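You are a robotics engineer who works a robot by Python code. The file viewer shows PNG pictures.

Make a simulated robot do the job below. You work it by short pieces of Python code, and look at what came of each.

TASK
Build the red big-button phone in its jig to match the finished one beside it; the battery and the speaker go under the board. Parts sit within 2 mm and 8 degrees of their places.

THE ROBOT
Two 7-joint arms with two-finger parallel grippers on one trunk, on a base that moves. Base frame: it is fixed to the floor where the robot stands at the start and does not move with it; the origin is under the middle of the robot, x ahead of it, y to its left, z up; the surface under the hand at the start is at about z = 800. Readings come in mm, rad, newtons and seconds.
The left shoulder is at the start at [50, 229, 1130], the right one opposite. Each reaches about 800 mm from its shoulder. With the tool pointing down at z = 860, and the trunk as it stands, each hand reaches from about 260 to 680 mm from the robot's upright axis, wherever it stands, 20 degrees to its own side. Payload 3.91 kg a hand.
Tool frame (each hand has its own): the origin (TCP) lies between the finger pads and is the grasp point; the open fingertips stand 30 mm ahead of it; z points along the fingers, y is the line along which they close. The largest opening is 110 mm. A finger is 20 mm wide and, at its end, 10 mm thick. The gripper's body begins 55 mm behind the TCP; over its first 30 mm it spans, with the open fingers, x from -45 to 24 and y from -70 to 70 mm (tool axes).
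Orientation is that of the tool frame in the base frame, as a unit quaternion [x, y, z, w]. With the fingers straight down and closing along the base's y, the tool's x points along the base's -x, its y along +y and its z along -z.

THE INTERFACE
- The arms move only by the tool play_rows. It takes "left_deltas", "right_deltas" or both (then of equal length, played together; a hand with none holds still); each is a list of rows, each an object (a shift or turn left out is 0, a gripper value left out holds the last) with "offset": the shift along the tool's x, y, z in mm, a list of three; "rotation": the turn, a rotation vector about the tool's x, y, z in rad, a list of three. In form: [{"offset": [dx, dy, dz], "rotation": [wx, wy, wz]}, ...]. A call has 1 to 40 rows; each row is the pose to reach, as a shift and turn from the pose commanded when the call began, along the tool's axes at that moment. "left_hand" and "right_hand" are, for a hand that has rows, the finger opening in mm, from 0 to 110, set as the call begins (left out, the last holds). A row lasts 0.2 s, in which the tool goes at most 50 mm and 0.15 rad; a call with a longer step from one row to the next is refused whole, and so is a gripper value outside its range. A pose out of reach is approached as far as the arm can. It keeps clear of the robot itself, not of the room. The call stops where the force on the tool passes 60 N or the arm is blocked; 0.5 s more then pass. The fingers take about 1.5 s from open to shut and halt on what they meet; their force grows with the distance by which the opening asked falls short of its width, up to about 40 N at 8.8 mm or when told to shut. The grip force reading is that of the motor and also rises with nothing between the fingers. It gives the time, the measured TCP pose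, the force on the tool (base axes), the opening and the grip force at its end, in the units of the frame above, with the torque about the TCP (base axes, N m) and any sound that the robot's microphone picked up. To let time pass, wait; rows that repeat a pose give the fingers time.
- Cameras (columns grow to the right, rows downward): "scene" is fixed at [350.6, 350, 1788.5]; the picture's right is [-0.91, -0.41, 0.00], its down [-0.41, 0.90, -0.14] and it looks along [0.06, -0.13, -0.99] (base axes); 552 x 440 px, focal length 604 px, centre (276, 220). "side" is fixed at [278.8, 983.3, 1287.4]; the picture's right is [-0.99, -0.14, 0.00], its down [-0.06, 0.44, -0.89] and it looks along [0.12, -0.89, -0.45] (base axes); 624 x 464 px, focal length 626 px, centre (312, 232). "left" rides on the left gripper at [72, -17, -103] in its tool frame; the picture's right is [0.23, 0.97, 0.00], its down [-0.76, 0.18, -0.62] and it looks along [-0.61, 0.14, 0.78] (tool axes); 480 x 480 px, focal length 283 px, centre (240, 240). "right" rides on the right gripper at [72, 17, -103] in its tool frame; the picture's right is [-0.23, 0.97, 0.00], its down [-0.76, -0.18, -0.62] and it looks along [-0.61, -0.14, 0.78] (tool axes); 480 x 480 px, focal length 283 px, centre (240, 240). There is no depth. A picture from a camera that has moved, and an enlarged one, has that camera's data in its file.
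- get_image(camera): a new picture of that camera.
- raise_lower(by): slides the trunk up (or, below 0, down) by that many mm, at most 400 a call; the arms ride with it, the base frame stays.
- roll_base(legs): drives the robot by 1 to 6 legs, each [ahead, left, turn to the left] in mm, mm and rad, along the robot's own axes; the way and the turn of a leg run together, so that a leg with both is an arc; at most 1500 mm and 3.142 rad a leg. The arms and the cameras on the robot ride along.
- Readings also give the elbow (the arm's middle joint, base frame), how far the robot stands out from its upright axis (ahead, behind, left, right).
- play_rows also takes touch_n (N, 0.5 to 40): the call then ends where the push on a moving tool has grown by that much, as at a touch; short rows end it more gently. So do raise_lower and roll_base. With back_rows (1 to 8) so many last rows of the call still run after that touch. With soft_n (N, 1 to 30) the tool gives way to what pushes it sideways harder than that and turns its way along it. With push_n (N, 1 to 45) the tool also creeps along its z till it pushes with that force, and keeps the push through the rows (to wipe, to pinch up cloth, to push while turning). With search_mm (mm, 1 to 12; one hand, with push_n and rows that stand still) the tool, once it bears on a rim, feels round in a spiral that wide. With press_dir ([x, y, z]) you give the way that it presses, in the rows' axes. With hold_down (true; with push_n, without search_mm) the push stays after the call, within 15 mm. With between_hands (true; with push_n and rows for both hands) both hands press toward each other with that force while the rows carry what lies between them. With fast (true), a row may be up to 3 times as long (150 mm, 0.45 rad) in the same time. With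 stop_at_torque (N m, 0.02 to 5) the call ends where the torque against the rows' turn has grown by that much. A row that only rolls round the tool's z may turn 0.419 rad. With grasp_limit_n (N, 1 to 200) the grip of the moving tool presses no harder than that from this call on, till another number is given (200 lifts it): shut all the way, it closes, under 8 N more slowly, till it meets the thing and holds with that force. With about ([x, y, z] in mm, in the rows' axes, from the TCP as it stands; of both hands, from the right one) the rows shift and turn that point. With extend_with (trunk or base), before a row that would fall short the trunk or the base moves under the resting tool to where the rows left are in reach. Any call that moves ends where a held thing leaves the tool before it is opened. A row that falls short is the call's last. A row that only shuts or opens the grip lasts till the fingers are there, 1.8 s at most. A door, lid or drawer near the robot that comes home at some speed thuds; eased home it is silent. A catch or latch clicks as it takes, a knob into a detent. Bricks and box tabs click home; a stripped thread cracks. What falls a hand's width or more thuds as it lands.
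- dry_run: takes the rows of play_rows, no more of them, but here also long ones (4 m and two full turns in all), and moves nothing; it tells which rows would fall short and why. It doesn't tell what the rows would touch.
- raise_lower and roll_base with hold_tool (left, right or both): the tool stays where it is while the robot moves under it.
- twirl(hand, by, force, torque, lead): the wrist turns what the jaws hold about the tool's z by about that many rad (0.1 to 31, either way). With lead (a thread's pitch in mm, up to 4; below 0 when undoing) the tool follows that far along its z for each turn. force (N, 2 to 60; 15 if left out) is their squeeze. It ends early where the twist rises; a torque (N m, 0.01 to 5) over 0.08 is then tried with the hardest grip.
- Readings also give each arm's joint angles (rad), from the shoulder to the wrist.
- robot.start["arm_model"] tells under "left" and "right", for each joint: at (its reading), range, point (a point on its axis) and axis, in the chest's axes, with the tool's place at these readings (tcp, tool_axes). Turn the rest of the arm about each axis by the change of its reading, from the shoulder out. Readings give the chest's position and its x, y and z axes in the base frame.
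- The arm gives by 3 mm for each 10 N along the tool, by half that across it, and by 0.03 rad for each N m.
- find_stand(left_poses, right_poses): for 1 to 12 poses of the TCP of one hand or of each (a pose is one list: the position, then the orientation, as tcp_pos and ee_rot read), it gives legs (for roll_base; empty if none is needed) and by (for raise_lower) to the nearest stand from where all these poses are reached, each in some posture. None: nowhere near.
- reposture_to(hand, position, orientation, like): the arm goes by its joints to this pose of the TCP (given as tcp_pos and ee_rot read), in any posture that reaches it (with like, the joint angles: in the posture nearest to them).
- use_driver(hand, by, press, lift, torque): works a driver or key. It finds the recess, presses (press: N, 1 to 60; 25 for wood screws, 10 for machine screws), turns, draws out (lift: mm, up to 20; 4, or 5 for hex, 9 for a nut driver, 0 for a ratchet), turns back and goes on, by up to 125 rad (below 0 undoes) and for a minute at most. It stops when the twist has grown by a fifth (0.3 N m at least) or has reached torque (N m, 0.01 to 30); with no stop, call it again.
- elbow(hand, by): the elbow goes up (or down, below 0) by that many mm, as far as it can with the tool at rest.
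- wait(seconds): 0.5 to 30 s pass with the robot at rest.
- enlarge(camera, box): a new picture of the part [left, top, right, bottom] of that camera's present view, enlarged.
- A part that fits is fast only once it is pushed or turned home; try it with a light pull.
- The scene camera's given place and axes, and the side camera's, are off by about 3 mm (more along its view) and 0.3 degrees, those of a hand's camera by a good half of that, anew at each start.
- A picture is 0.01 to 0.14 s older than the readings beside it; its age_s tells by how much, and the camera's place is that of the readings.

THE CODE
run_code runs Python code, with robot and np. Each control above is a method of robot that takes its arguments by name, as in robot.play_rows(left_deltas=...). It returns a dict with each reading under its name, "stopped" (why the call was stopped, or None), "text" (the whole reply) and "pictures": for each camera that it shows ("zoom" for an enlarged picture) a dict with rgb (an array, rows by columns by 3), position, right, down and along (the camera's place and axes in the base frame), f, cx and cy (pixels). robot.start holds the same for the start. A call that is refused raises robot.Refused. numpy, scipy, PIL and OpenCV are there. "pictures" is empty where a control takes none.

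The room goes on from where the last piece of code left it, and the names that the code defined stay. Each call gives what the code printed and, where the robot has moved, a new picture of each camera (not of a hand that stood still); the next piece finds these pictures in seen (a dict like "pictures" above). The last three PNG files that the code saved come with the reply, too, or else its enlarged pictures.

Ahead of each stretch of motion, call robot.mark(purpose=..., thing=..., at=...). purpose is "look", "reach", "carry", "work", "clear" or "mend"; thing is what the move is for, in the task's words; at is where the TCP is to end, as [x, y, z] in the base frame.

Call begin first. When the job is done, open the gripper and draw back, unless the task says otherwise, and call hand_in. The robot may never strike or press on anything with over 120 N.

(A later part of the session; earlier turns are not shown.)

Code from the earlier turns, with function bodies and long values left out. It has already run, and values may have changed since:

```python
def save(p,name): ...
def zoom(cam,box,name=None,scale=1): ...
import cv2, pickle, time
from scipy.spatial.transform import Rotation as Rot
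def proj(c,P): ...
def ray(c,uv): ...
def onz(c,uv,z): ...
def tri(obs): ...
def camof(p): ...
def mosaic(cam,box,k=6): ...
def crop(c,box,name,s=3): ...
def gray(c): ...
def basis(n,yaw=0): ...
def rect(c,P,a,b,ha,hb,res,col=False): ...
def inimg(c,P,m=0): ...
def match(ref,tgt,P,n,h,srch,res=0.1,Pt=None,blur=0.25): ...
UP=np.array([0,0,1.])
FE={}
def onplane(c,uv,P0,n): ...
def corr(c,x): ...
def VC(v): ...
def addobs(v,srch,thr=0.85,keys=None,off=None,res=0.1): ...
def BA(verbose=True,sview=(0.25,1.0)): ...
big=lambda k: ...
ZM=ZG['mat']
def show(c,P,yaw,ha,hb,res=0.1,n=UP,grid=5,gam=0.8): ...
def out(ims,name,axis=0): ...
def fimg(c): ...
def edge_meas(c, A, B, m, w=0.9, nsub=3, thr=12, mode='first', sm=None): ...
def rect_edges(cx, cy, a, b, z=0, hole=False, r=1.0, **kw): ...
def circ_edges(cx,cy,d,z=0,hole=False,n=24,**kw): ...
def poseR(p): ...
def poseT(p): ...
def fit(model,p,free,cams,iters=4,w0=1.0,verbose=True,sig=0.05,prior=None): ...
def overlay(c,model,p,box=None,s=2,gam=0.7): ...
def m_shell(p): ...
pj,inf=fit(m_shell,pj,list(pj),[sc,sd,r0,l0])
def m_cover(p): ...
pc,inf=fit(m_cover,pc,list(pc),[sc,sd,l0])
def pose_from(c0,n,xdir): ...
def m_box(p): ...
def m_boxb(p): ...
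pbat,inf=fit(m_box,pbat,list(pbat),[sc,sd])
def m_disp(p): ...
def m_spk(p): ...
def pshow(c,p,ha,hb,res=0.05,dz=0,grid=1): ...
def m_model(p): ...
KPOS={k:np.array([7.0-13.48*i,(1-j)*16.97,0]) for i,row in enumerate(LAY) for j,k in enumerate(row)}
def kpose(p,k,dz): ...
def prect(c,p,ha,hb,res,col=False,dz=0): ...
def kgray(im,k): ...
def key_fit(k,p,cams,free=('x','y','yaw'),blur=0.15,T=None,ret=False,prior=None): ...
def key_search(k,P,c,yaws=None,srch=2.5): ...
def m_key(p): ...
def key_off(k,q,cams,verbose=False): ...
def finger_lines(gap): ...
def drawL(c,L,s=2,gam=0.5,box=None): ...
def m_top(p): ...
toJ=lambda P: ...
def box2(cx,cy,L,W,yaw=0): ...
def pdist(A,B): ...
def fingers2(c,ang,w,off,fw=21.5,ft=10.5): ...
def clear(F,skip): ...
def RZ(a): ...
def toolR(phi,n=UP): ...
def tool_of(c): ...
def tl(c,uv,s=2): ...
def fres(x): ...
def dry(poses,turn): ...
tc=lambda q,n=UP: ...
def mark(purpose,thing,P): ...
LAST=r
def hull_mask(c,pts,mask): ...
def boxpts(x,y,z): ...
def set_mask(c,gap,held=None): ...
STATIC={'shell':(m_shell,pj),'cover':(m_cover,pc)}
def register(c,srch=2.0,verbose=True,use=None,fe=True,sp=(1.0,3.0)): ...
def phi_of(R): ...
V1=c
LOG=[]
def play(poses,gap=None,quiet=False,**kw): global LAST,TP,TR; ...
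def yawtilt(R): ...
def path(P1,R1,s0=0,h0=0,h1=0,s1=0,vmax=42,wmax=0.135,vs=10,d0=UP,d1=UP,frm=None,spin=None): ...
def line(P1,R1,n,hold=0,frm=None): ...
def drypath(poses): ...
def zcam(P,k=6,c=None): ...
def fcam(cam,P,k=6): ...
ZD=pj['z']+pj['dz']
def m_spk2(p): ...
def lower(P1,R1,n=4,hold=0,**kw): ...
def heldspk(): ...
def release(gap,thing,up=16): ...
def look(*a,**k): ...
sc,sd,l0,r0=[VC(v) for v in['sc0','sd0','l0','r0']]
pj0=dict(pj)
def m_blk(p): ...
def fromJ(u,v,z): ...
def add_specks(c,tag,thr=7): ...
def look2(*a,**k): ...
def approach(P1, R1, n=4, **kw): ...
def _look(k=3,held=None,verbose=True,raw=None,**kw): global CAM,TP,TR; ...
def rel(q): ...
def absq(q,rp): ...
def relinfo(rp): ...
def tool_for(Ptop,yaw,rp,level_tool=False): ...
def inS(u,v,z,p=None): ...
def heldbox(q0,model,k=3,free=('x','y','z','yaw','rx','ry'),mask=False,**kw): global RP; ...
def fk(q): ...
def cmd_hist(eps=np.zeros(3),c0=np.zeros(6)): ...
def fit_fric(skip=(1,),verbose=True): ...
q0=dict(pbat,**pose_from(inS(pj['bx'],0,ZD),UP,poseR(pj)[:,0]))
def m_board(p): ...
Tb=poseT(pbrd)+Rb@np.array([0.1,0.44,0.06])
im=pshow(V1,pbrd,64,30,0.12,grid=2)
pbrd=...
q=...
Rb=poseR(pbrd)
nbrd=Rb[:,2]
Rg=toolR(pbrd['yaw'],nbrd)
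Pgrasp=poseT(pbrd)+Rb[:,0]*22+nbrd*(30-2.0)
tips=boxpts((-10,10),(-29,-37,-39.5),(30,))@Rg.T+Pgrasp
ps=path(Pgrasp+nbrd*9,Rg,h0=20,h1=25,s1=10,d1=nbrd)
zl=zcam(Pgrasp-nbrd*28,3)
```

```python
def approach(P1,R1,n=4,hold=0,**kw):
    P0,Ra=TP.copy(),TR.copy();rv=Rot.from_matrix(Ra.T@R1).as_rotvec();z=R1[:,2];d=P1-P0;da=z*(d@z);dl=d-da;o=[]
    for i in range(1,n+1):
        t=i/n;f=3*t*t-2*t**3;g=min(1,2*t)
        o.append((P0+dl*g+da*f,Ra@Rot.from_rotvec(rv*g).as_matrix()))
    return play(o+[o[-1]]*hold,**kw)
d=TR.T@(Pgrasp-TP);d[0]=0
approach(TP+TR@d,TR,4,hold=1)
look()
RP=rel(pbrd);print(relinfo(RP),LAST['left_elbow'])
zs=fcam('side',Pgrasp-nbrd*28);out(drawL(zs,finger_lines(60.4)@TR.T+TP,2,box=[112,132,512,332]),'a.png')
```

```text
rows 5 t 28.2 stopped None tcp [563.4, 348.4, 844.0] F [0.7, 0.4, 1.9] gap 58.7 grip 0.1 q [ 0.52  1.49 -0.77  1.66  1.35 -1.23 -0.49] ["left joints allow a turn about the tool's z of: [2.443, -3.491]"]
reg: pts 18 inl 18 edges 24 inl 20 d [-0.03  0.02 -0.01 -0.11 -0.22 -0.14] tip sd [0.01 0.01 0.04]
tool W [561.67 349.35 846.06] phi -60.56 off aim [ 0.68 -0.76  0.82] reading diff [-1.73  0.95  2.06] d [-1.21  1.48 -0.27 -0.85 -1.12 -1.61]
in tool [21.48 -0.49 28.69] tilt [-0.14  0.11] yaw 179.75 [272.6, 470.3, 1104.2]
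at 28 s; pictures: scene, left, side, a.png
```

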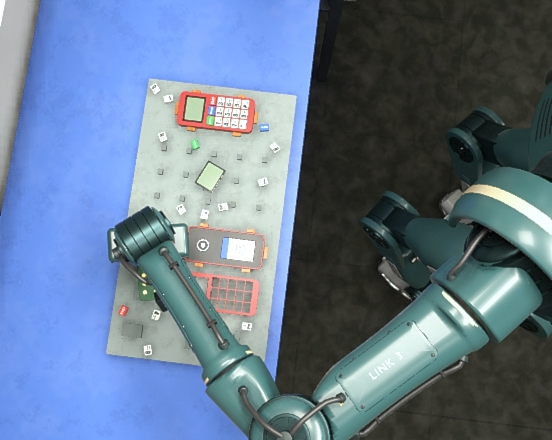

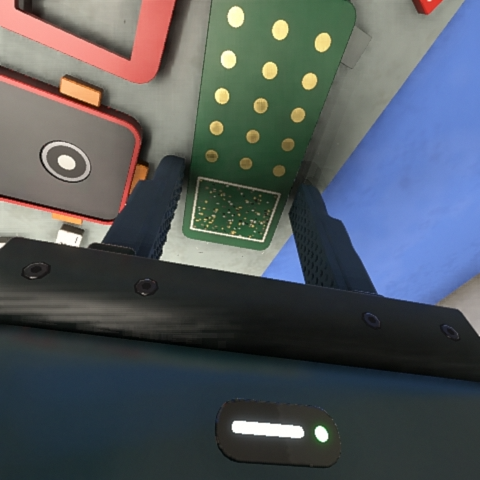

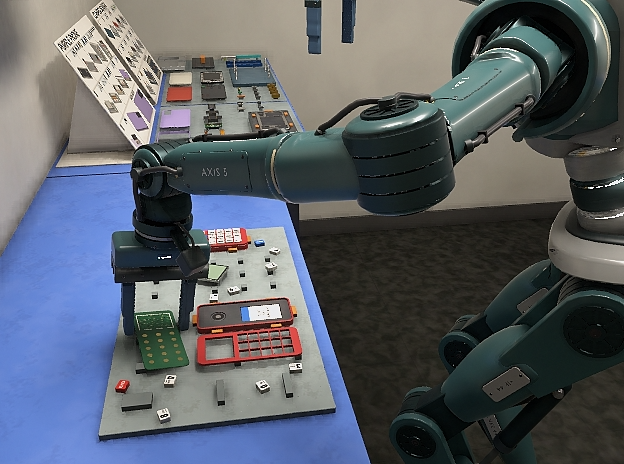

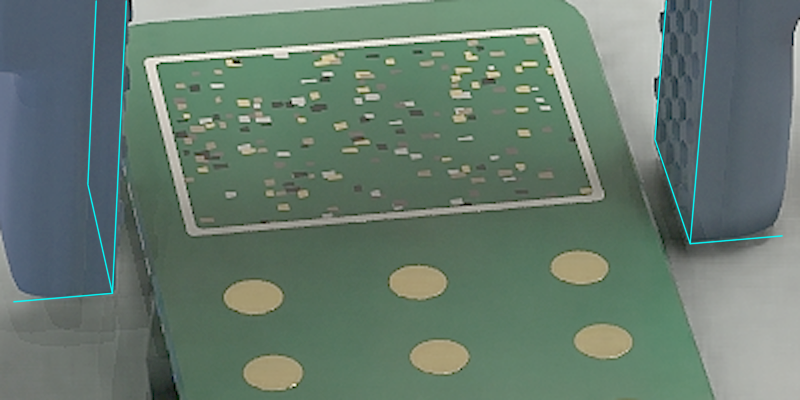

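```python
P1=TP+TR[:,2]*0.5
play([(P1,TR)]*4,gap=50,grasp_limit_n=8)
for k in FE:
    if k.startswith('pad') or k.startswith('bc'): FE[k]['gone']=True
HELD=boxpts((-41,85),(-28,28),(27.5,31))
look(held=HELD)
def heldboard():
    global RP
    c=dict(CAM);c['mask']=c['mask0']
    q,inf=fit(m_board,absq(pbrd,RP),['x','y','z','yaw','rx','ry'],[c],verbose=False,iters=5);RP=rel(q)
    print(relinfo(RP),inf['n'],inf['inl'],'| in shell',poseR(pj).T@(poseT(q)-poseT(pj)),'yaw %.2f'%np.degrees(q['yaw']-pj['yaw']),'tilt(shell axes)',np.degrees(poseR(pj).T@[q['rx'],q['ry'],0])[:2],'elbow',LAST['left_elbow'])
    out(overlay(c,m_board,q,s=0.7),'a.png');return q
RP=(RP[0]+[0,0.4,-0.5],RP[1]);heldboard();
```

```text
rows 4 t 29.8 stopped None tcp [563.5, 346.7, 843.2] F [-1.7, -0.7, 2.7] gap 52.7 grip 10.3 q [ 0.52  1.49 -0.77  1.66  1.35 -1.23 -0.49] ["left joints allow a turn about the tool's z of: [2.443, -3.491]"]
reg: pts 1 inl 1 edges 23 inl 12 d [-0.11  0.65 -0.08 -3.39 -0.78 -1.95] tip sd [0.02 0.05 0.24]
tool W [561.73 347.85 844.24] phi -60.79 off aim [-0.02 -1.52 -1.32] reading diff [-1.77  1.15  1.04] d [ -1.83   2.14   0.68 -11.45   0.31  -5.35]
in tool [22.23 -0.03 28.04] tilt [-0.12 -0.15] yaw -179.99 106 106 | in shell [109.35  36.35  -2.49] yaw -78.19 tilt(shell axes) [ 0.85 -8.95] elbow [275.8, 468.5, 1101.9]
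at 30 s; pictures: scene, left, side, a.png
```

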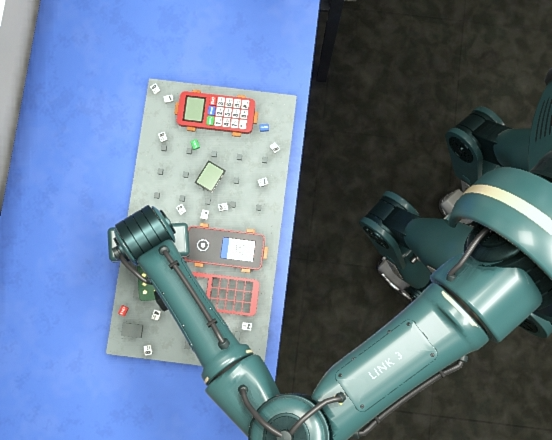

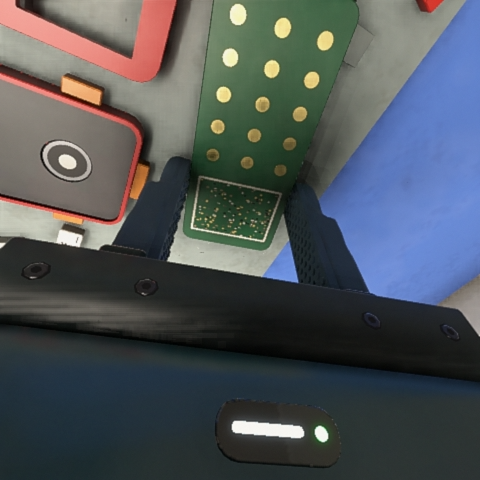

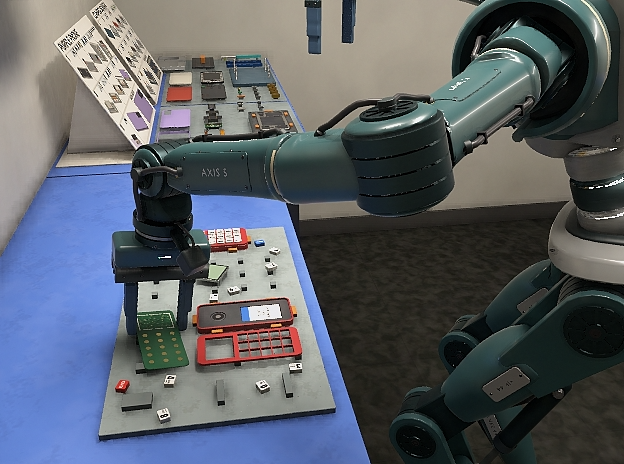

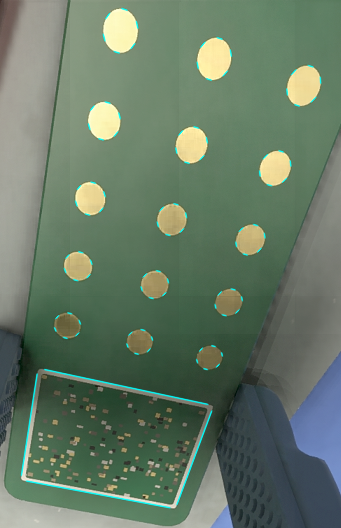

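```python
TP,TR=np.array(LOG[-1]['to'][0]),np.array(LOG[-1]['to'][1])
ZR=pj['z']
P1,R1=tool_for(inS(0,0,ZR+2.0+3.5),pj['yaw'],RP)
ps=path(P1,R1,s0=12,h0=25,h1=20,s1=12);print(len(ps),drypath(ps))
mark('carry','board',P1-[0,0,3])
play(ps)
look2(held=HELD);qb=heldboard()
```

```text
15 every row is in reach
rows 15 t 33.4 stopped None tcp [485.2, 306.6, 849.1] F [-0.3, -0.3, -0.3] gap 52.7 grip 9.8 q [ 0.46  1.62 -0.79  1.92  1.49 -1.24  1.02] ["left joints allow a turn about the tool's z of: [4.014, -1.92]"]
reg: pts 3 inl 3 edges 105 inl 96 d [ 0.   -0.01 -0.    0.05  0.02  0.  ] tip sd [0.01 0.01 0.02]
tool W [483.4  307.57 851.23] phi 17.35 off aim [ 0.86 -0.63 -0.95] reading diff [-1.8   0.97  2.13] d [ 1.23 -0.01  0.54 -0.45  1.55 -1.06]
too few edges
in tool [22.21 -0.03 28.05] tilt [-0.11 -0.13] yaw -179.99 106 106 | in shell [ 0.69 -0.86  4.51] yaw -0.06 tilt(shell axes) [-0.07 -0.09] elbow [257.1, 476.8, 1133.4]
at 33 s; pictures: scene, left, side, a.png
```

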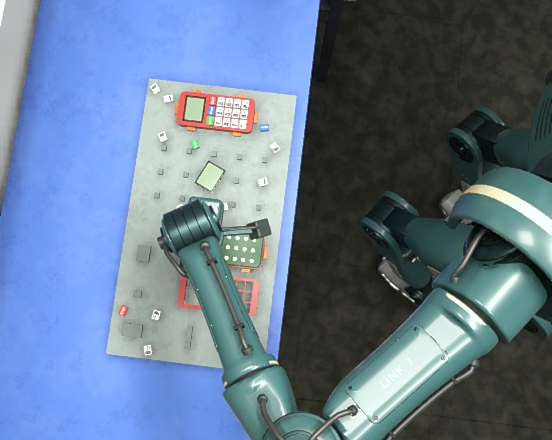

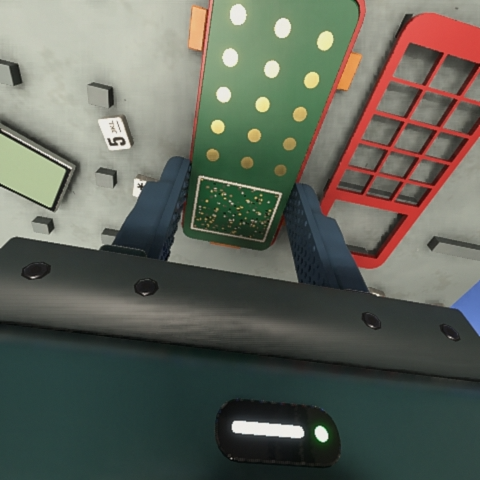

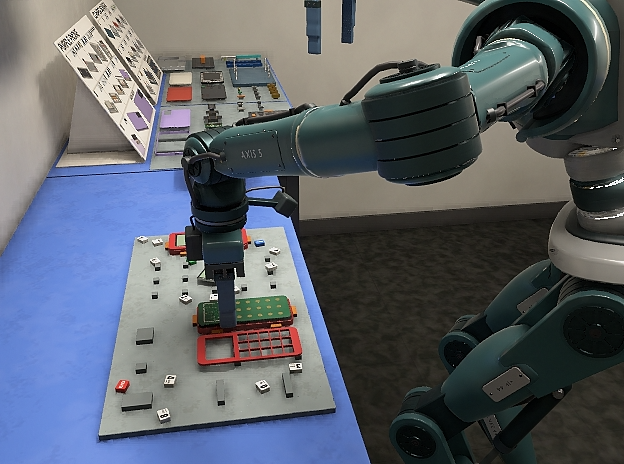

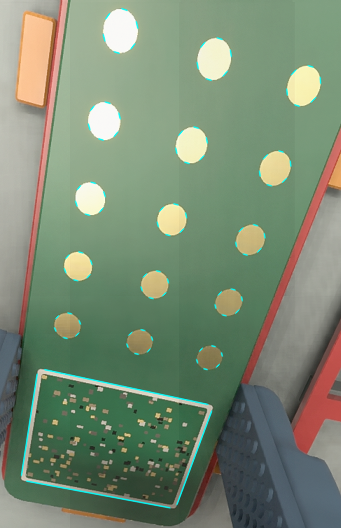

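```python
P1=inS(0,0,ZR+1.95+0.7)-TR@RP[0]
lower(P1,TR,4,hold=1)
look(held=HELD);qb=heldboard()
```

```text
rows 5 t 34.5 stopped None tcp [483.2, 306.7, 847.5] F [0.0, -0.8, 0.1] gap 52.5 grip 10.3 q [ 0.46  1.62 -0.8   1.93  1.49 -1.23  1.02] ["left joints allow a turn about the tool's z of: [4.014, -1.92]"]
reg: pts 3 inl 3 edges 103 inl 93 d [ 0.   -0.01 -0.    0.06  0.04 -0.02] tip sd [0.01 0.01 0.02]
tool W [481.89 308.64 849.21] phi 17.34 off aim [-0.6   0.47 -0.16] reading diff [-1.31  1.94  1.71] d [ 0.82  0.44 -0.47 -1.74 -0.3  -0.  ]
in tool [22.21 -0.03 28.04] tilt [-0.12 -0.12] yaw -179.99 106 106 | in shell [-0.43  0.61  2.5 ] yaw -0.07 tilt(shell axes) [-0.1  -0.09] elbow [257.1, 478.0, 1136.8]
at 35 s; pictures: scene, side, a.png
```

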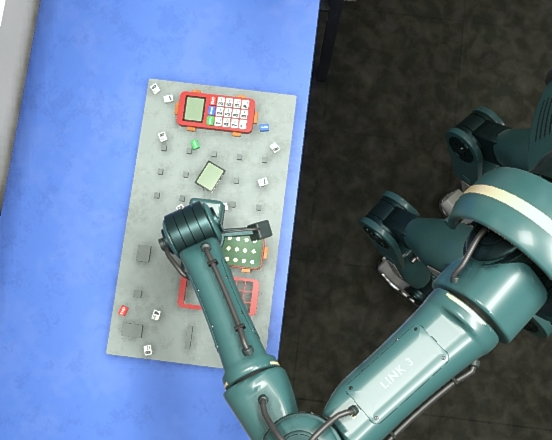

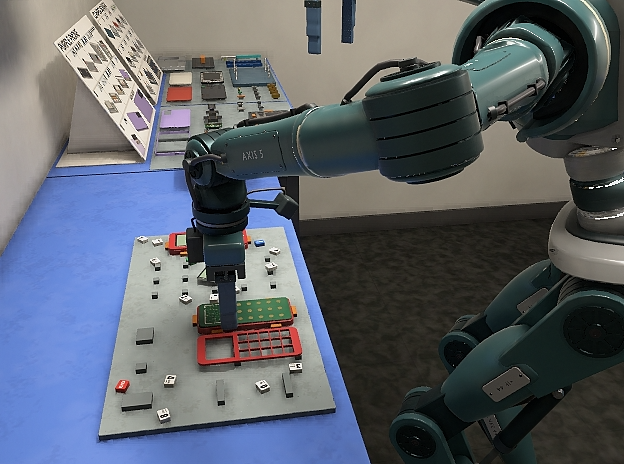

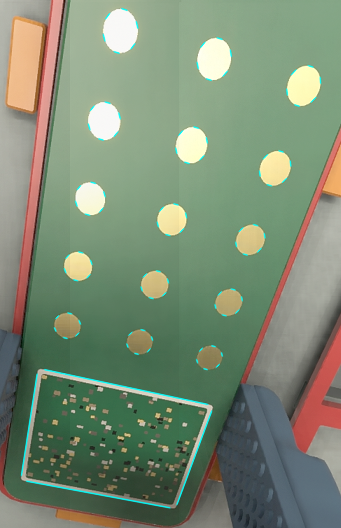

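```python
dd=poseR(pj)@np.array([0.3,-0.43,0]);print('cmd',dd)
play([(TP+dd*t,TR) for t in(0.5,1,1)])
look(held=HELD);qb=heldboard()
```

```text
cmd [ 0.41 -0.32  0.  ]
rows 3 t 35.2 stopped None tcp [483.6, 306.9, 847.7] F [-0.2, -0.8, 0.4] gap 52.7 grip 10.0 q [ 0.46  1.62 -0.8   1.93  1.49 -1.23  1.02] ["left joints allow a turn about the tool's z of: [4.014, -1.92]"]
reg: pts 3 inl 3 edges 103 inl 93 d [ 0.    0.    0.   -0.    0.02  0.01] tip sd [0.01 0.01 0.02]
tool W [482.18 307.97 849.22] phi 17.34 off aim [-0.12 -0.35  0.01] reading diff [-1.42  1.07  1.52] d [ 1.51  0.5   0.82 -0.79  0.8   0.03]
in tool [22.21 -0.03 28.05] tilt [-0.11 -0.12] yaw -179.99 106 106 | in shell [-0.36 -0.07  2.51] yaw -0.07 tilt(shell axes) [-0.02 -0.07] elbow [256.1, 475.4, 1135.8]
at 35 s; pictures: scene, side, a.png
```

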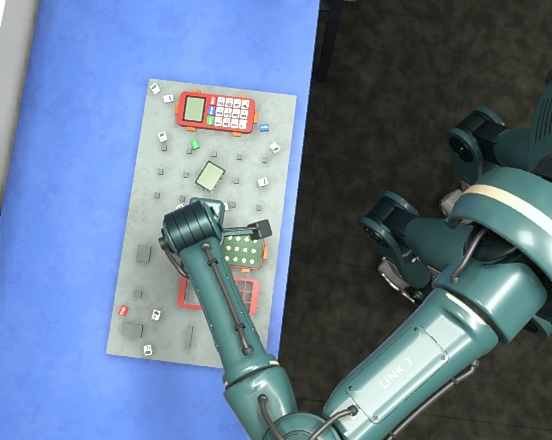

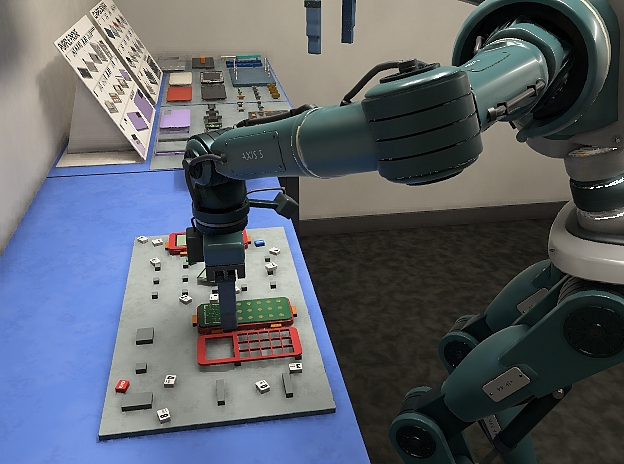

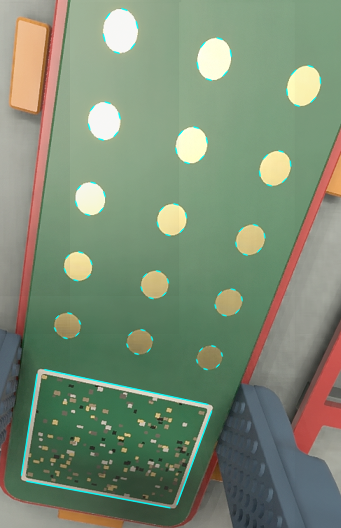

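```python
release(58,'board',up=14)
look()
q0=dict(pbrd,**pose_from(inS(0,0,ZD+1.6),UP,poseR(pj)[:,0]))
qb,inf=fit(m_board,q0,['x','y','z','yaw','rx','ry'],[CAM],iters=6,w0=1.5);print('in shell',poseR(pj).T@(poseT(qb)-poseT(pj)),'deck',pj['dz'])
zs=fcam('side',poseT(q0),5);out(zs['img'],'a.png')
```

```text
rows 4 t 36.6 stopped None tcp [483.5, 306.1, 860.3] F [-0.2, -0.2, -1.3] gap 57.7 grip 0.0 q [ 0.47  1.63 -0.78  1.94  1.51 -1.26  1.02] ["left joints allow a turn about the tool's z of: [4.014, -1.92]"]
reg: pts 6 inl 5 edges 139 inl 113 d [ 0.01 -0.01 -0.    0.06  0.06  0.07] tip sd [0.01 0.01 0.01]
tool W [482.43 306.86 862.4 ] phi 17.32 off aim [ 0.25 -1.11 -0.82] reading diff [-1.07  0.76  2.1 ] d [ 2.42 -0.33 -0.   -0.42 -0.99  0.58]
{'x': 461.25, 'y': 301.38, 'z': 819.17, 'yaw': 17.3, 'rx': -0.04, 'ry': 0.03, 'L': 120.06, 'W': 52.15, 'r': 8.0, 'fx': 35.96, 'fL': 34.09, 'fW': 44.05, 'pd': 5.96} n 106 inl 106 med 0.016 [(106, 106)]
in shell [-0.19 -0.03  0.58] deck -2.4346242863046856
at 37 s; pictures: scene, left, side, a.png
```

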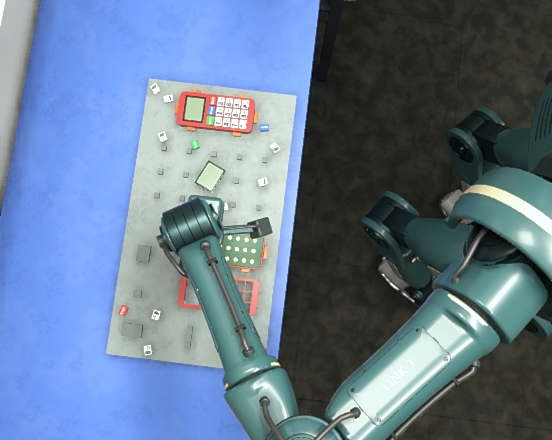

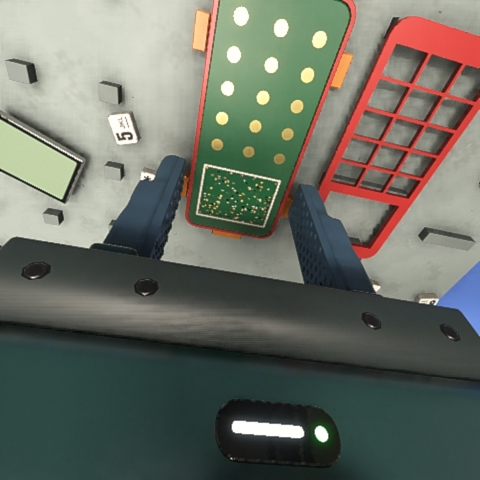

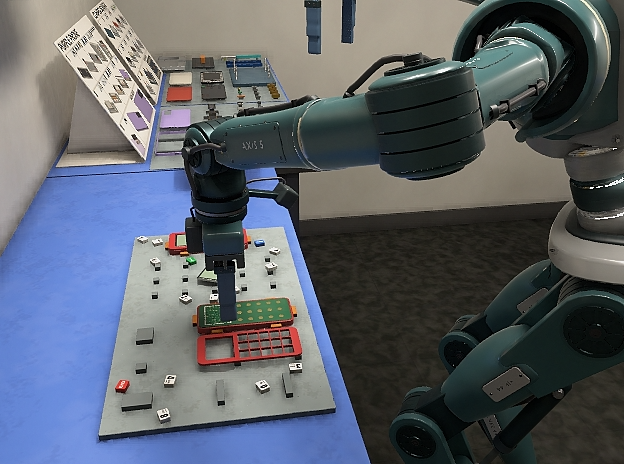

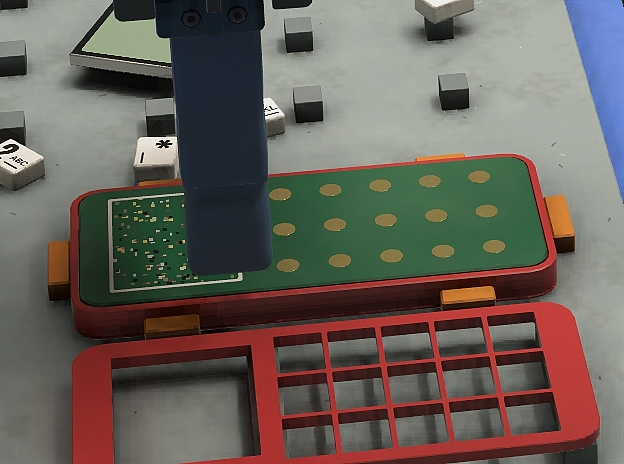

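```python
def m_floor(p): return rect_edges(p['bx'],0,p['bL'],p['bW'],p['fz'],r=4,nsub=4,mode='max')
for c,ei in((sd,3),(r0,1),(r0,0)):
    q,inf=fit(lambda p:[m_floor(p)[ei]],dict(pj0,fz=-7.4),['fz'],[c],verbose=False,w0=1.5);print('floor',q['fz'],'above mat',q['z']+q['fz']-ZM,inf['n'],inf['inl'])
zs=fcam('side',inS(-30,10,ZR),6);crop(zs,[150,130,560,330],'a.png',3)
zl=zcam(inS(-45,27,ZR),5);crop(zl,[0,0,480,480],'b.png',1.5)
q,inf=fit(m_board,qb,['x','y','z','yaw','rx','ry'],[CAM,zs],iters=4);print(poseR(pj).T@(poseT(q)-poseT(pj)))
print(LAST['text'][-300:])
```

```text
floor -7.546427478485793 above mat 1.4238553362996527 4 4
floor -7.495608126627539 above mat 1.474674688157961 4 4
floor -7.437969574981785 above mat 1.5323132398036705 4 4
{'x': 461.25, 'y': 301.38, 'z': 819.15, 'yaw': 17.3, 'rx': 0.0, 'ry': 0.0, 'L': 120.06, 'W': 52.15, 'r': 8.0, 'fx': 35.96, 'fL': 34.09, 'fW': 44.05, 'pd': 5.96} n 200 inl 196 med 0.021 [(106, 106), (94, 90)]
[-0.19 -0.03  0.56]
 joints allow a turn about the tool's z of: [4.014, -1.92]
trunk travel left (down, up): [-350.0, 153.0]
robot x, y, heading: [2.0, -1.4, -0.375]
stands out: [461.0, 295.0, 597.0, 306.0]
chest position: [-0.3, -1.5, 1130.7]
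chest axes: [[0.9295, -0.3689, 0.0], [0.3689, 0.9295, 0.0], [0.0, 0.0, 1.0]]
at 37 s; pictures: a.png, b.png
```

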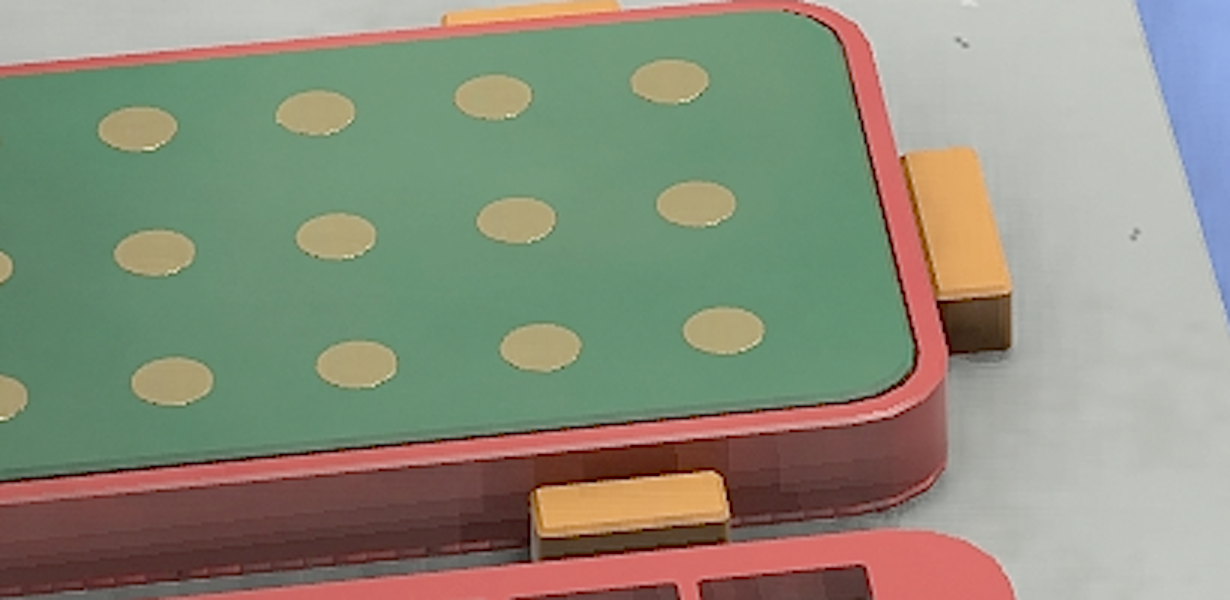

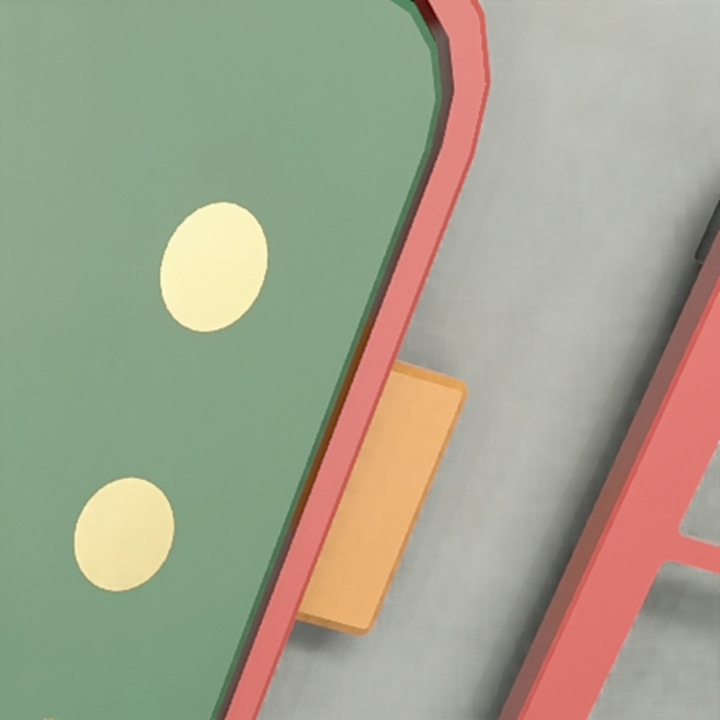

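```python
Rl=toolR(pj['yaw']);Ptop=inS(0,0,ZR+0.57+30+2.0)
mark('work','board',Ptop-[0,0,3])
play(path(Ptop,Rl,h0=3,h1=6,vmax=7),gap=18)
r=play([(TP,TR)]*6,push_n=10);print(r['text'][:120])
look()
qb,inf=fit(m_board,qb,['x','y','z','yaw','rx','ry'],[CAM],iters=6,w0=1.5);print('in shell',poseR(pj).T@(poseT(qb)-poseT(pj)),'tips',TP[2]-30-ZR)
zs=fcam('side',poseT(qb),5);out(zs['img'][100:400],'a.png')
```

```text
rows 6 t 38.3 stopped None tcp [463.0, 301.6, 849.4] F [-0.6, -0.8, -0.1] gap 36.7 grip 0.1 q [ 0.44  1.67 -0.82  2.01  1.5  -1.2   1.08] ["left joints allow a turn about the tool's z of: [4.014, -1.92]"]
rows 6 t 39.7 stopped None tcp [463.9, 302.2, 846.4] F [-2.4, 1.0, 9.2] gap 19.8 grip 3.5 q [ 0.44  1.67 -0.82  2.    1.49 -1.18  1.08] ["left joints allow a turn about the tool's z of: [4.014, -1.92]", 'heard: snap']
clock: 39.7
left_tcp_pos: [463.9, 302.2, 846.4]
left_ee_rot: [-0.155, 0.988, -0.001, 0.0]
left_force: [-2.4, 1.0, 9.2]
l
reg: pts 10 inl 10 edges 133 inl 116 d [-0.    0.01  0.   -0.05 -0.   -0.02] tip sd [0.01 0.01 0.01]
tool W [462.   302.73 848.17] phi 17.76 off aim [ 0.58  1.27 -2.99] reading diff [-1.9   0.53  1.77] d [ 0.51  0.68  1.35 -1.23 -0.96 -0.54]
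{'x': 461.31, 'y': 301.66, 'z': 817.84, 'yaw': 17.29, 'rx': -0.05, 'ry': 0.03, 'L': 120.06, 'W': 52.15, 'r': 8.0, 'fx': 35.96, 'fL': 34.09, 'fW': 44.05, 'pd': 5.96} n 67 inl 67 med 0.019 [(67, 67)]
in shell [-0.04  0.22 -0.75] tips -0.421746346838745
at 40 s; pictures: scene, left, side, a.png
```

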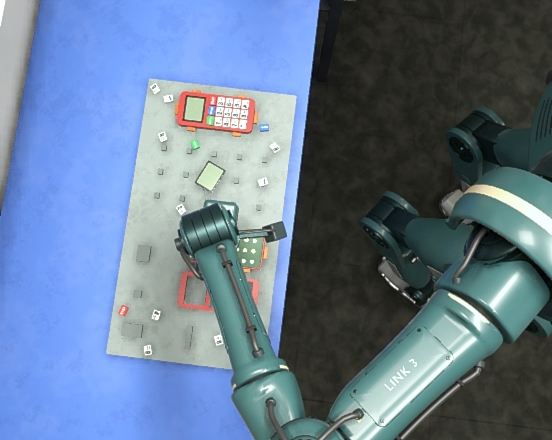

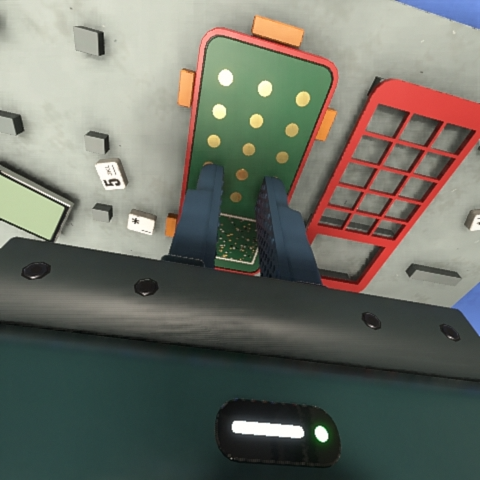

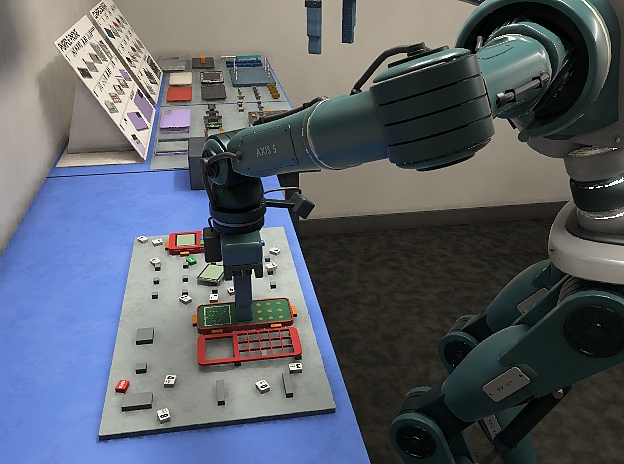

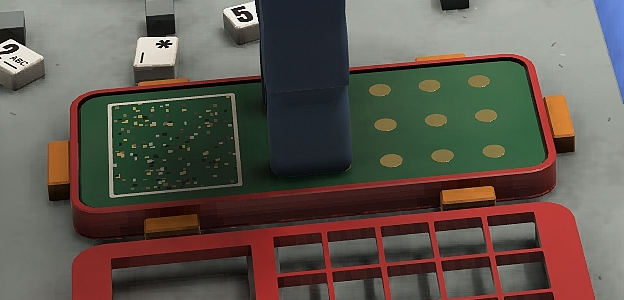

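```python
def m_rim(p): return rect_edges(0,0,p['L'],p['W'],0,r=9,nsub=8)+rect_edges(0,0,p['Li'],p['Wi'],0,hole=True,r=7,nsub=8)
q,inf=fit(m_rim,pj,['x','y','yaw'],[CAM]);pj.update(x=q['x'],y=q['y'],yaw=q['yaw'])
print('board in shell',poseR(pj).T@(poseT(qb)-poseT(pj)),np.degrees(qb['yaw']-pj['yaw']),'shell in jig',toJ(poseT(pj)))
Rg=toolR(pc['yaw']);Pgrasp=poseT(pc)+UP*(30-2.5)
ps=path(Pgrasp+UP*8,Rg,s0=6,h0=14,h1=12,s1=5,vmax=22,vs=7);print(len(ps),drypath(ps))
mark('reach','front cover',Pgrasp)
play(ps,gap=62.5,grasp_limit_n=200)
look()
print('err in tool',TR.T@(Pgrasp+UP*8-TP),'rot',np.degrees(Rot.from_matrix(TR.T@Rg).as_rotvec()))
zl=zcam(Pgrasp-UP*28,2.5);out(drawL(zl,finger_lines(63.9)@Rg.T+Pgrasp,0.8),'a.png')
```

```text
{'x': 461.54, 'y': 301.74, 'z': 818.59, 'yaw': 17.43, 'L': 125.56, 'W': 57.16, 'Li': 121.75, 'Wi': 53.84, 'bx': -21.93, 'bL': 53.7, 'bW': 34.76, 'dz': -2.43, 'sx': 34.97, 'sD': 20.65} n 28 inl 19 med 0.022 [(28, 19)]
board in shell [-0.24 -0.   -0.75] -0.13798205541633574 shell in jig [0.52 0.46 0.  ]
8 every row is in reach
rows 8 t 41.7 stopped None tcp [438.7, 369.5, 850.7] F [-0.5, 0.6, 0.1] gap 62.3 grip 0.1 q [ 0.43  1.89 -0.99  1.98  1.66 -0.98  0.85] ["left joints allow a turn about the tool's z of: [3.84, -2.094]"]
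reg: pts 11 inl 10 edges 108 inl 92 d [-0.    0.    0.   -0.02  0.   -0.02] tip sd [0.01 0.01 0.02]
tool W [438.37 371.25 853.17] phi 17.38 off aim [-0.59 -0.43 -2.25] reading diff [-0.33  1.75  2.47] d [ 2.01  1.06 -0.4  -1.13 -0.9  -0.08]
err in tool [-0.68  0.24 -2.25] rot [ 0.23 -0.28 -0.11]
at 42 s; pictures: scene, left, side, a.png
```

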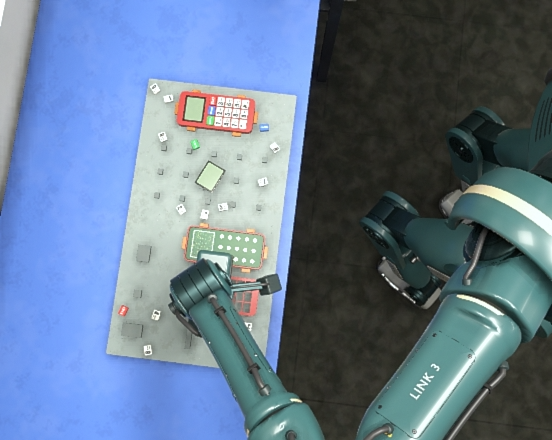

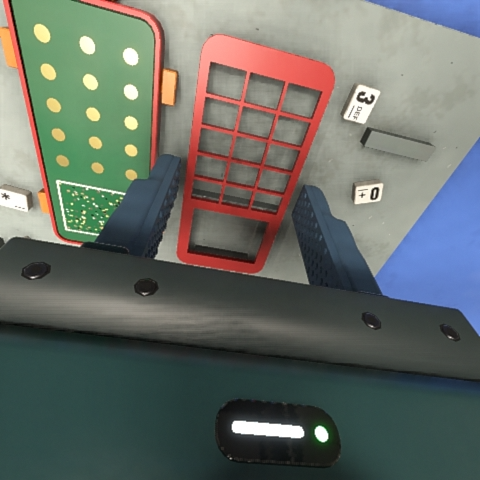

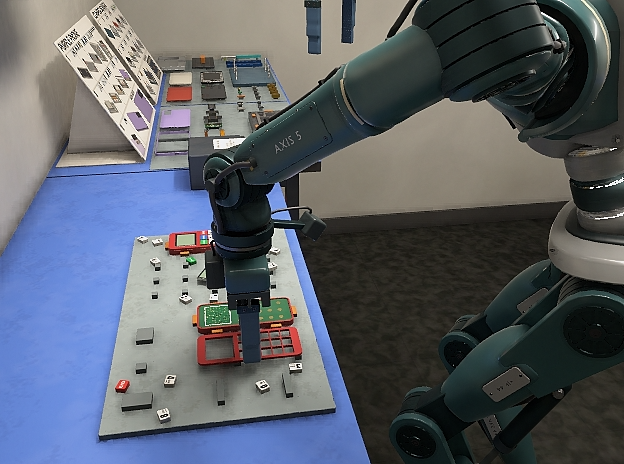

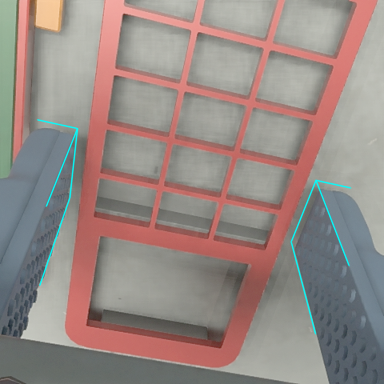

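```python
d=Pgrasp-TP
approach(TP+d*[0.5,0.5,1],TR,3)
look()
RP=rel(pc);print(relinfo(RP))
def heldcover():
    global RP
    c=dict(CAM);c['mask']=c['mask0']
    q,inf=fit(m_cover,absq(pc,RP),['x','y','z','yaw','rx','ry'],[c],verbose=False,iters=5);RP=rel(q)
    print(relinfo(RP),inf['n'],inf['inl'],'| in shell',poseR(pj).T@(poseT(q)-poseT(pj)),'yaw %.2f'%np.degrees(q['yaw']-pj['yaw']),'tilt(shell axes)',np.degrees(poseR(pj).T@[q['rx'],q['ry'],0])[:2])
    out(overlay(c,m_cover,q,s=0.6),'a.png');return q
if 26.5<RP[0][2]<28.2 and abs(RP[0][1])<1.8:
    play([(TP,TR)]*2,gap=54.5,grasp_limit_n=8)
    STATIC.pop('cover');HELD=boxpts((-65,65),(-30,30),(26.5,31.5))
    TPk,TRk=TP.copy(),TR.copy()
    look(held=HELD);RP=(RP[0]*[1,0,1],RP[1]);heldcover()
```

```text
rows 3 t 42.6 stopped None tcp [441.6, 369.0, 844.6] F [-0.3, 0.2, 0.2] gap 62.3 grip 0.1 q [ 0.42  1.87 -1.    1.97  1.64 -0.97  0.85] ["left joints allow a turn about the tool's z of: [3.84, -2.094]"]
reg: pts 10 inl 10 edges 100 inl 88 d [ 0.    0.01 -0.   -0.08 -0.   -0.  ] tip sd [0.01 0.01 0.02]
tool W [439.75 370.74 846.01] phi 17.35 off aim [ 1.09 -0.72 -1.41] reading diff [-1.85  1.74  1.41] d [ 1.3   0.39 -0.04 -0.23  0.43  1.08]
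in tool [ 0.36  1.04 26.1 ] tilt [0.26 0.25] yaw 179.87
at 43 s; pictures: scene, left, side, 402_zoom.png, 403_zoom.png, 404_zoom.png
```

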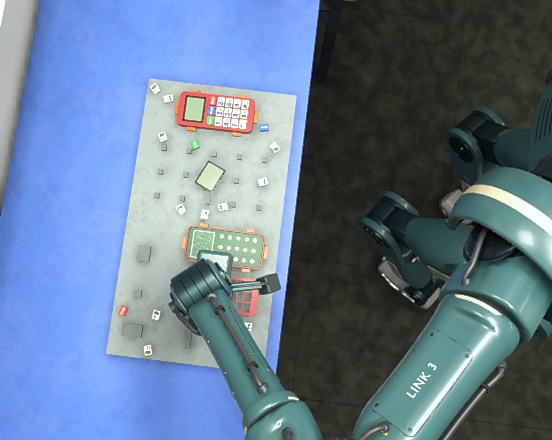

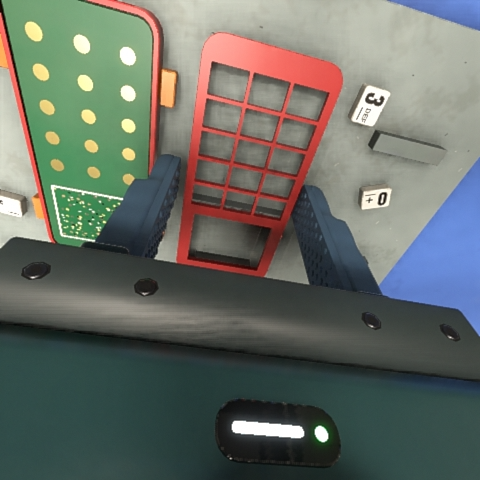

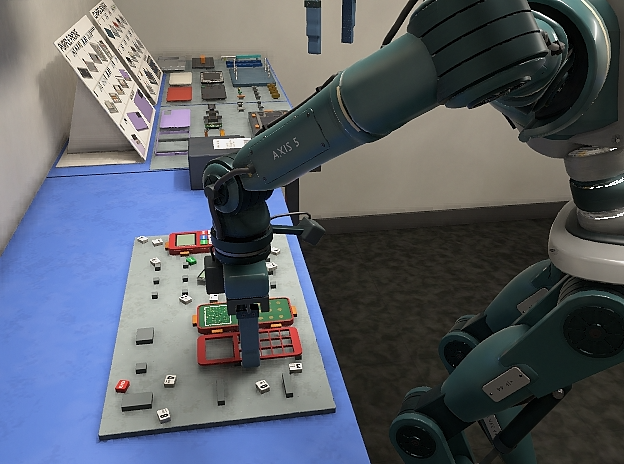

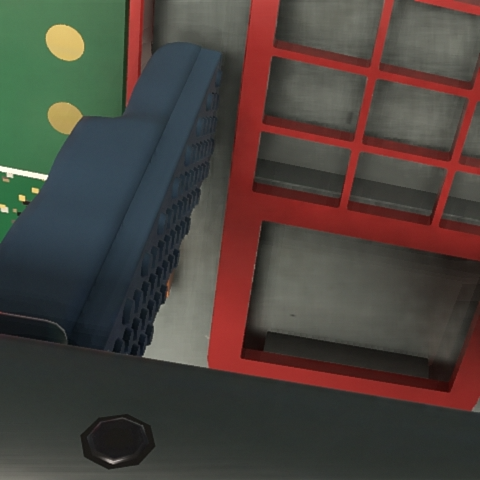

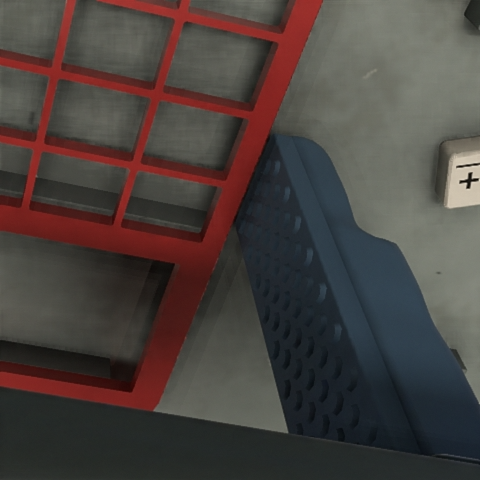

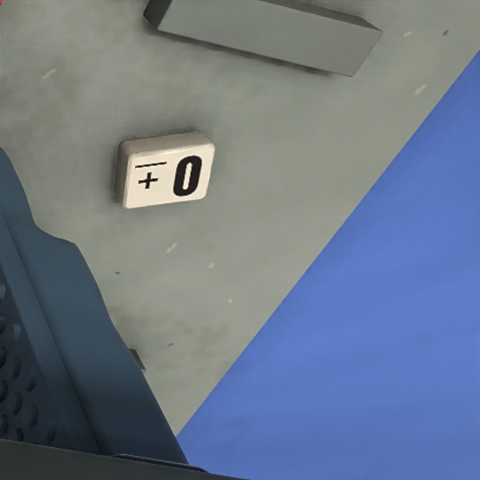

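```python
def trunk(by,**kw):
    global TP,LAST
    r=robot.raise_lower(by=float(by),**kw);LAST=r;TP=TP+UP*by
    print('trunk',by,'t',r['clock'],r['stopped'],r['left_tcp_pos'],'F',r['left_force'],r['chest position'],[l for l in r['text'].split('\n') if 'heard' in l]);return r
trunk(1.4)
look()
RP=rel(pc);print(relinfo(RP))
out(cv2.resize(CAM['img'],None,fx=0.2,fy=0.2),'a.png')
```

```text
trunk 1.4 t 43.1 None [439.8, 370.1, 844.3] F [-0.2, 0.2, 0.1] [0.2, 0.5, 1131.2] []
reg: pts 10 inl 10 edges 103 inl 88 d [-0.01  0.01 -0.   -0.04 -0.04 -0.02] tip sd [0.01 0.01 0.02]
tool W [439.26 371.75 847.09] phi 17.36 off aim [-0.49  1.01 -0.32] reading diff [-0.54  1.65  2.79] d [ 0.75  0.33  0.47 -0.7   0.3  -0.79]
in tool [ 0.2  -0.08 27.17] tilt [0.25 0.26] yaw 179.87
at 43 s; pictures: scene, side, a.png
```

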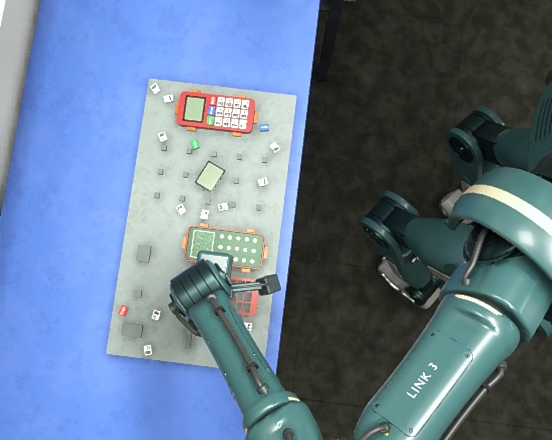

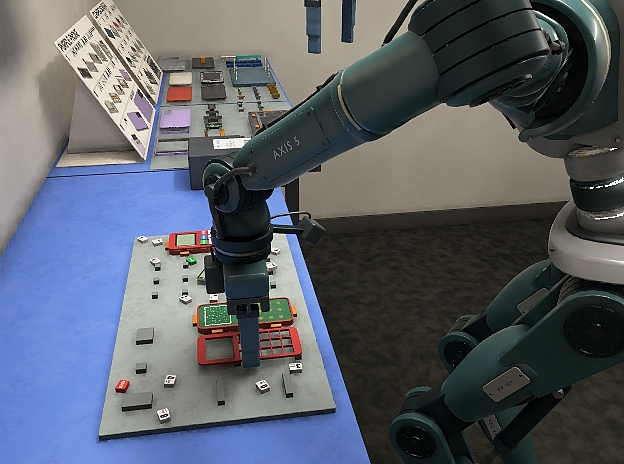

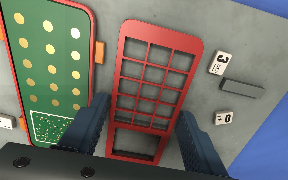

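```python
play([(TP,TR)]*2,gap=54.5,grasp_limit_n=10)
STATIC.pop('cover');HELD=boxpts((-65,65),(-30,30),(26.5,31.5))
look(held=HELD);heldcover()
P1,R1=tool_for(inS(0,0,ZR+3.3+4.0),pj['yaw'],RP)
ps=path(P1,R1,s0=6,h0=12,h1=8,s1=5,vmax=22,vs=7);print(len(ps),drypath(ps))
mark('carry','front cover',P1-[0,0,4])
play(ps)
look(held=HELD);qc=heldcover()
```

```text
rows 2 t 44.0 stopped None tcp [439.8, 370.1, 844.3] F [0.1, -0.8, 0.4] gap 57.5 grip 11.3 q [ 0.42  1.88 -1.    1.97  1.64 -0.96  0.85] ["left joints allow a turn about the tool's z of: [3.84, -2.094]"]
reg: pts 8 inl 7 edges 22 inl 20 d [ 0.   -0.01 -0.    0.05  0.    0.02] tip sd [0.01 0.02 0.02]
tool W [439.28 371.71 847.  ] phi 17.36 off aim [ 0.02 -0.04 -0.08] reading diff [-0.52  1.61  2.7 ] d [ 0.67  0.24  0.53 -0.37 -0.07 -0.84]
in tool [ 0.06 -0.   27.21] tilt [0.32 0.17] yaw 179.85 75 70 | in shell [-0.45 73.54  1.21] yaw 0.08 tilt(shell axes) [ 0.07 -0.09]
8 every row is in reach
rows 8 t 46.0 stopped None tcp [463.0, 300.6, 850.7] F [-0.4, -0.8, 0.0] gap 57.3 grip 10.8 q [ 0.43  1.67 -0.79  2.01  1.5  -1.21  1.07] ["left joints allow a turn about the tool's z of: [4.014, -1.92]"]
reg: pts 10 inl 9 edges 44 inl 36 d [-0.01  0.02  0.   -0.16 -0.02 -0.04] tip sd [0.01 0.01 0.02]
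tool W [461.93 301.64 854.08] phi 17.37 off aim [ 0.16 -0.08  0.98] reading diff [-1.07  1.04  3.38] d [ 1.37  0.13  0.18  0.01 -1.61  0.84]
in tool [ 0.08 -0.02 27.13] tilt [0.34 0.22] yaw 179.87 78 76 | in shell [ 0.14 -0.12  8.35] yaw 0.07 tilt(shell axes) [ 0.01 -0.1 ]
at 46 s; pictures: scene, left, side, a.png
```

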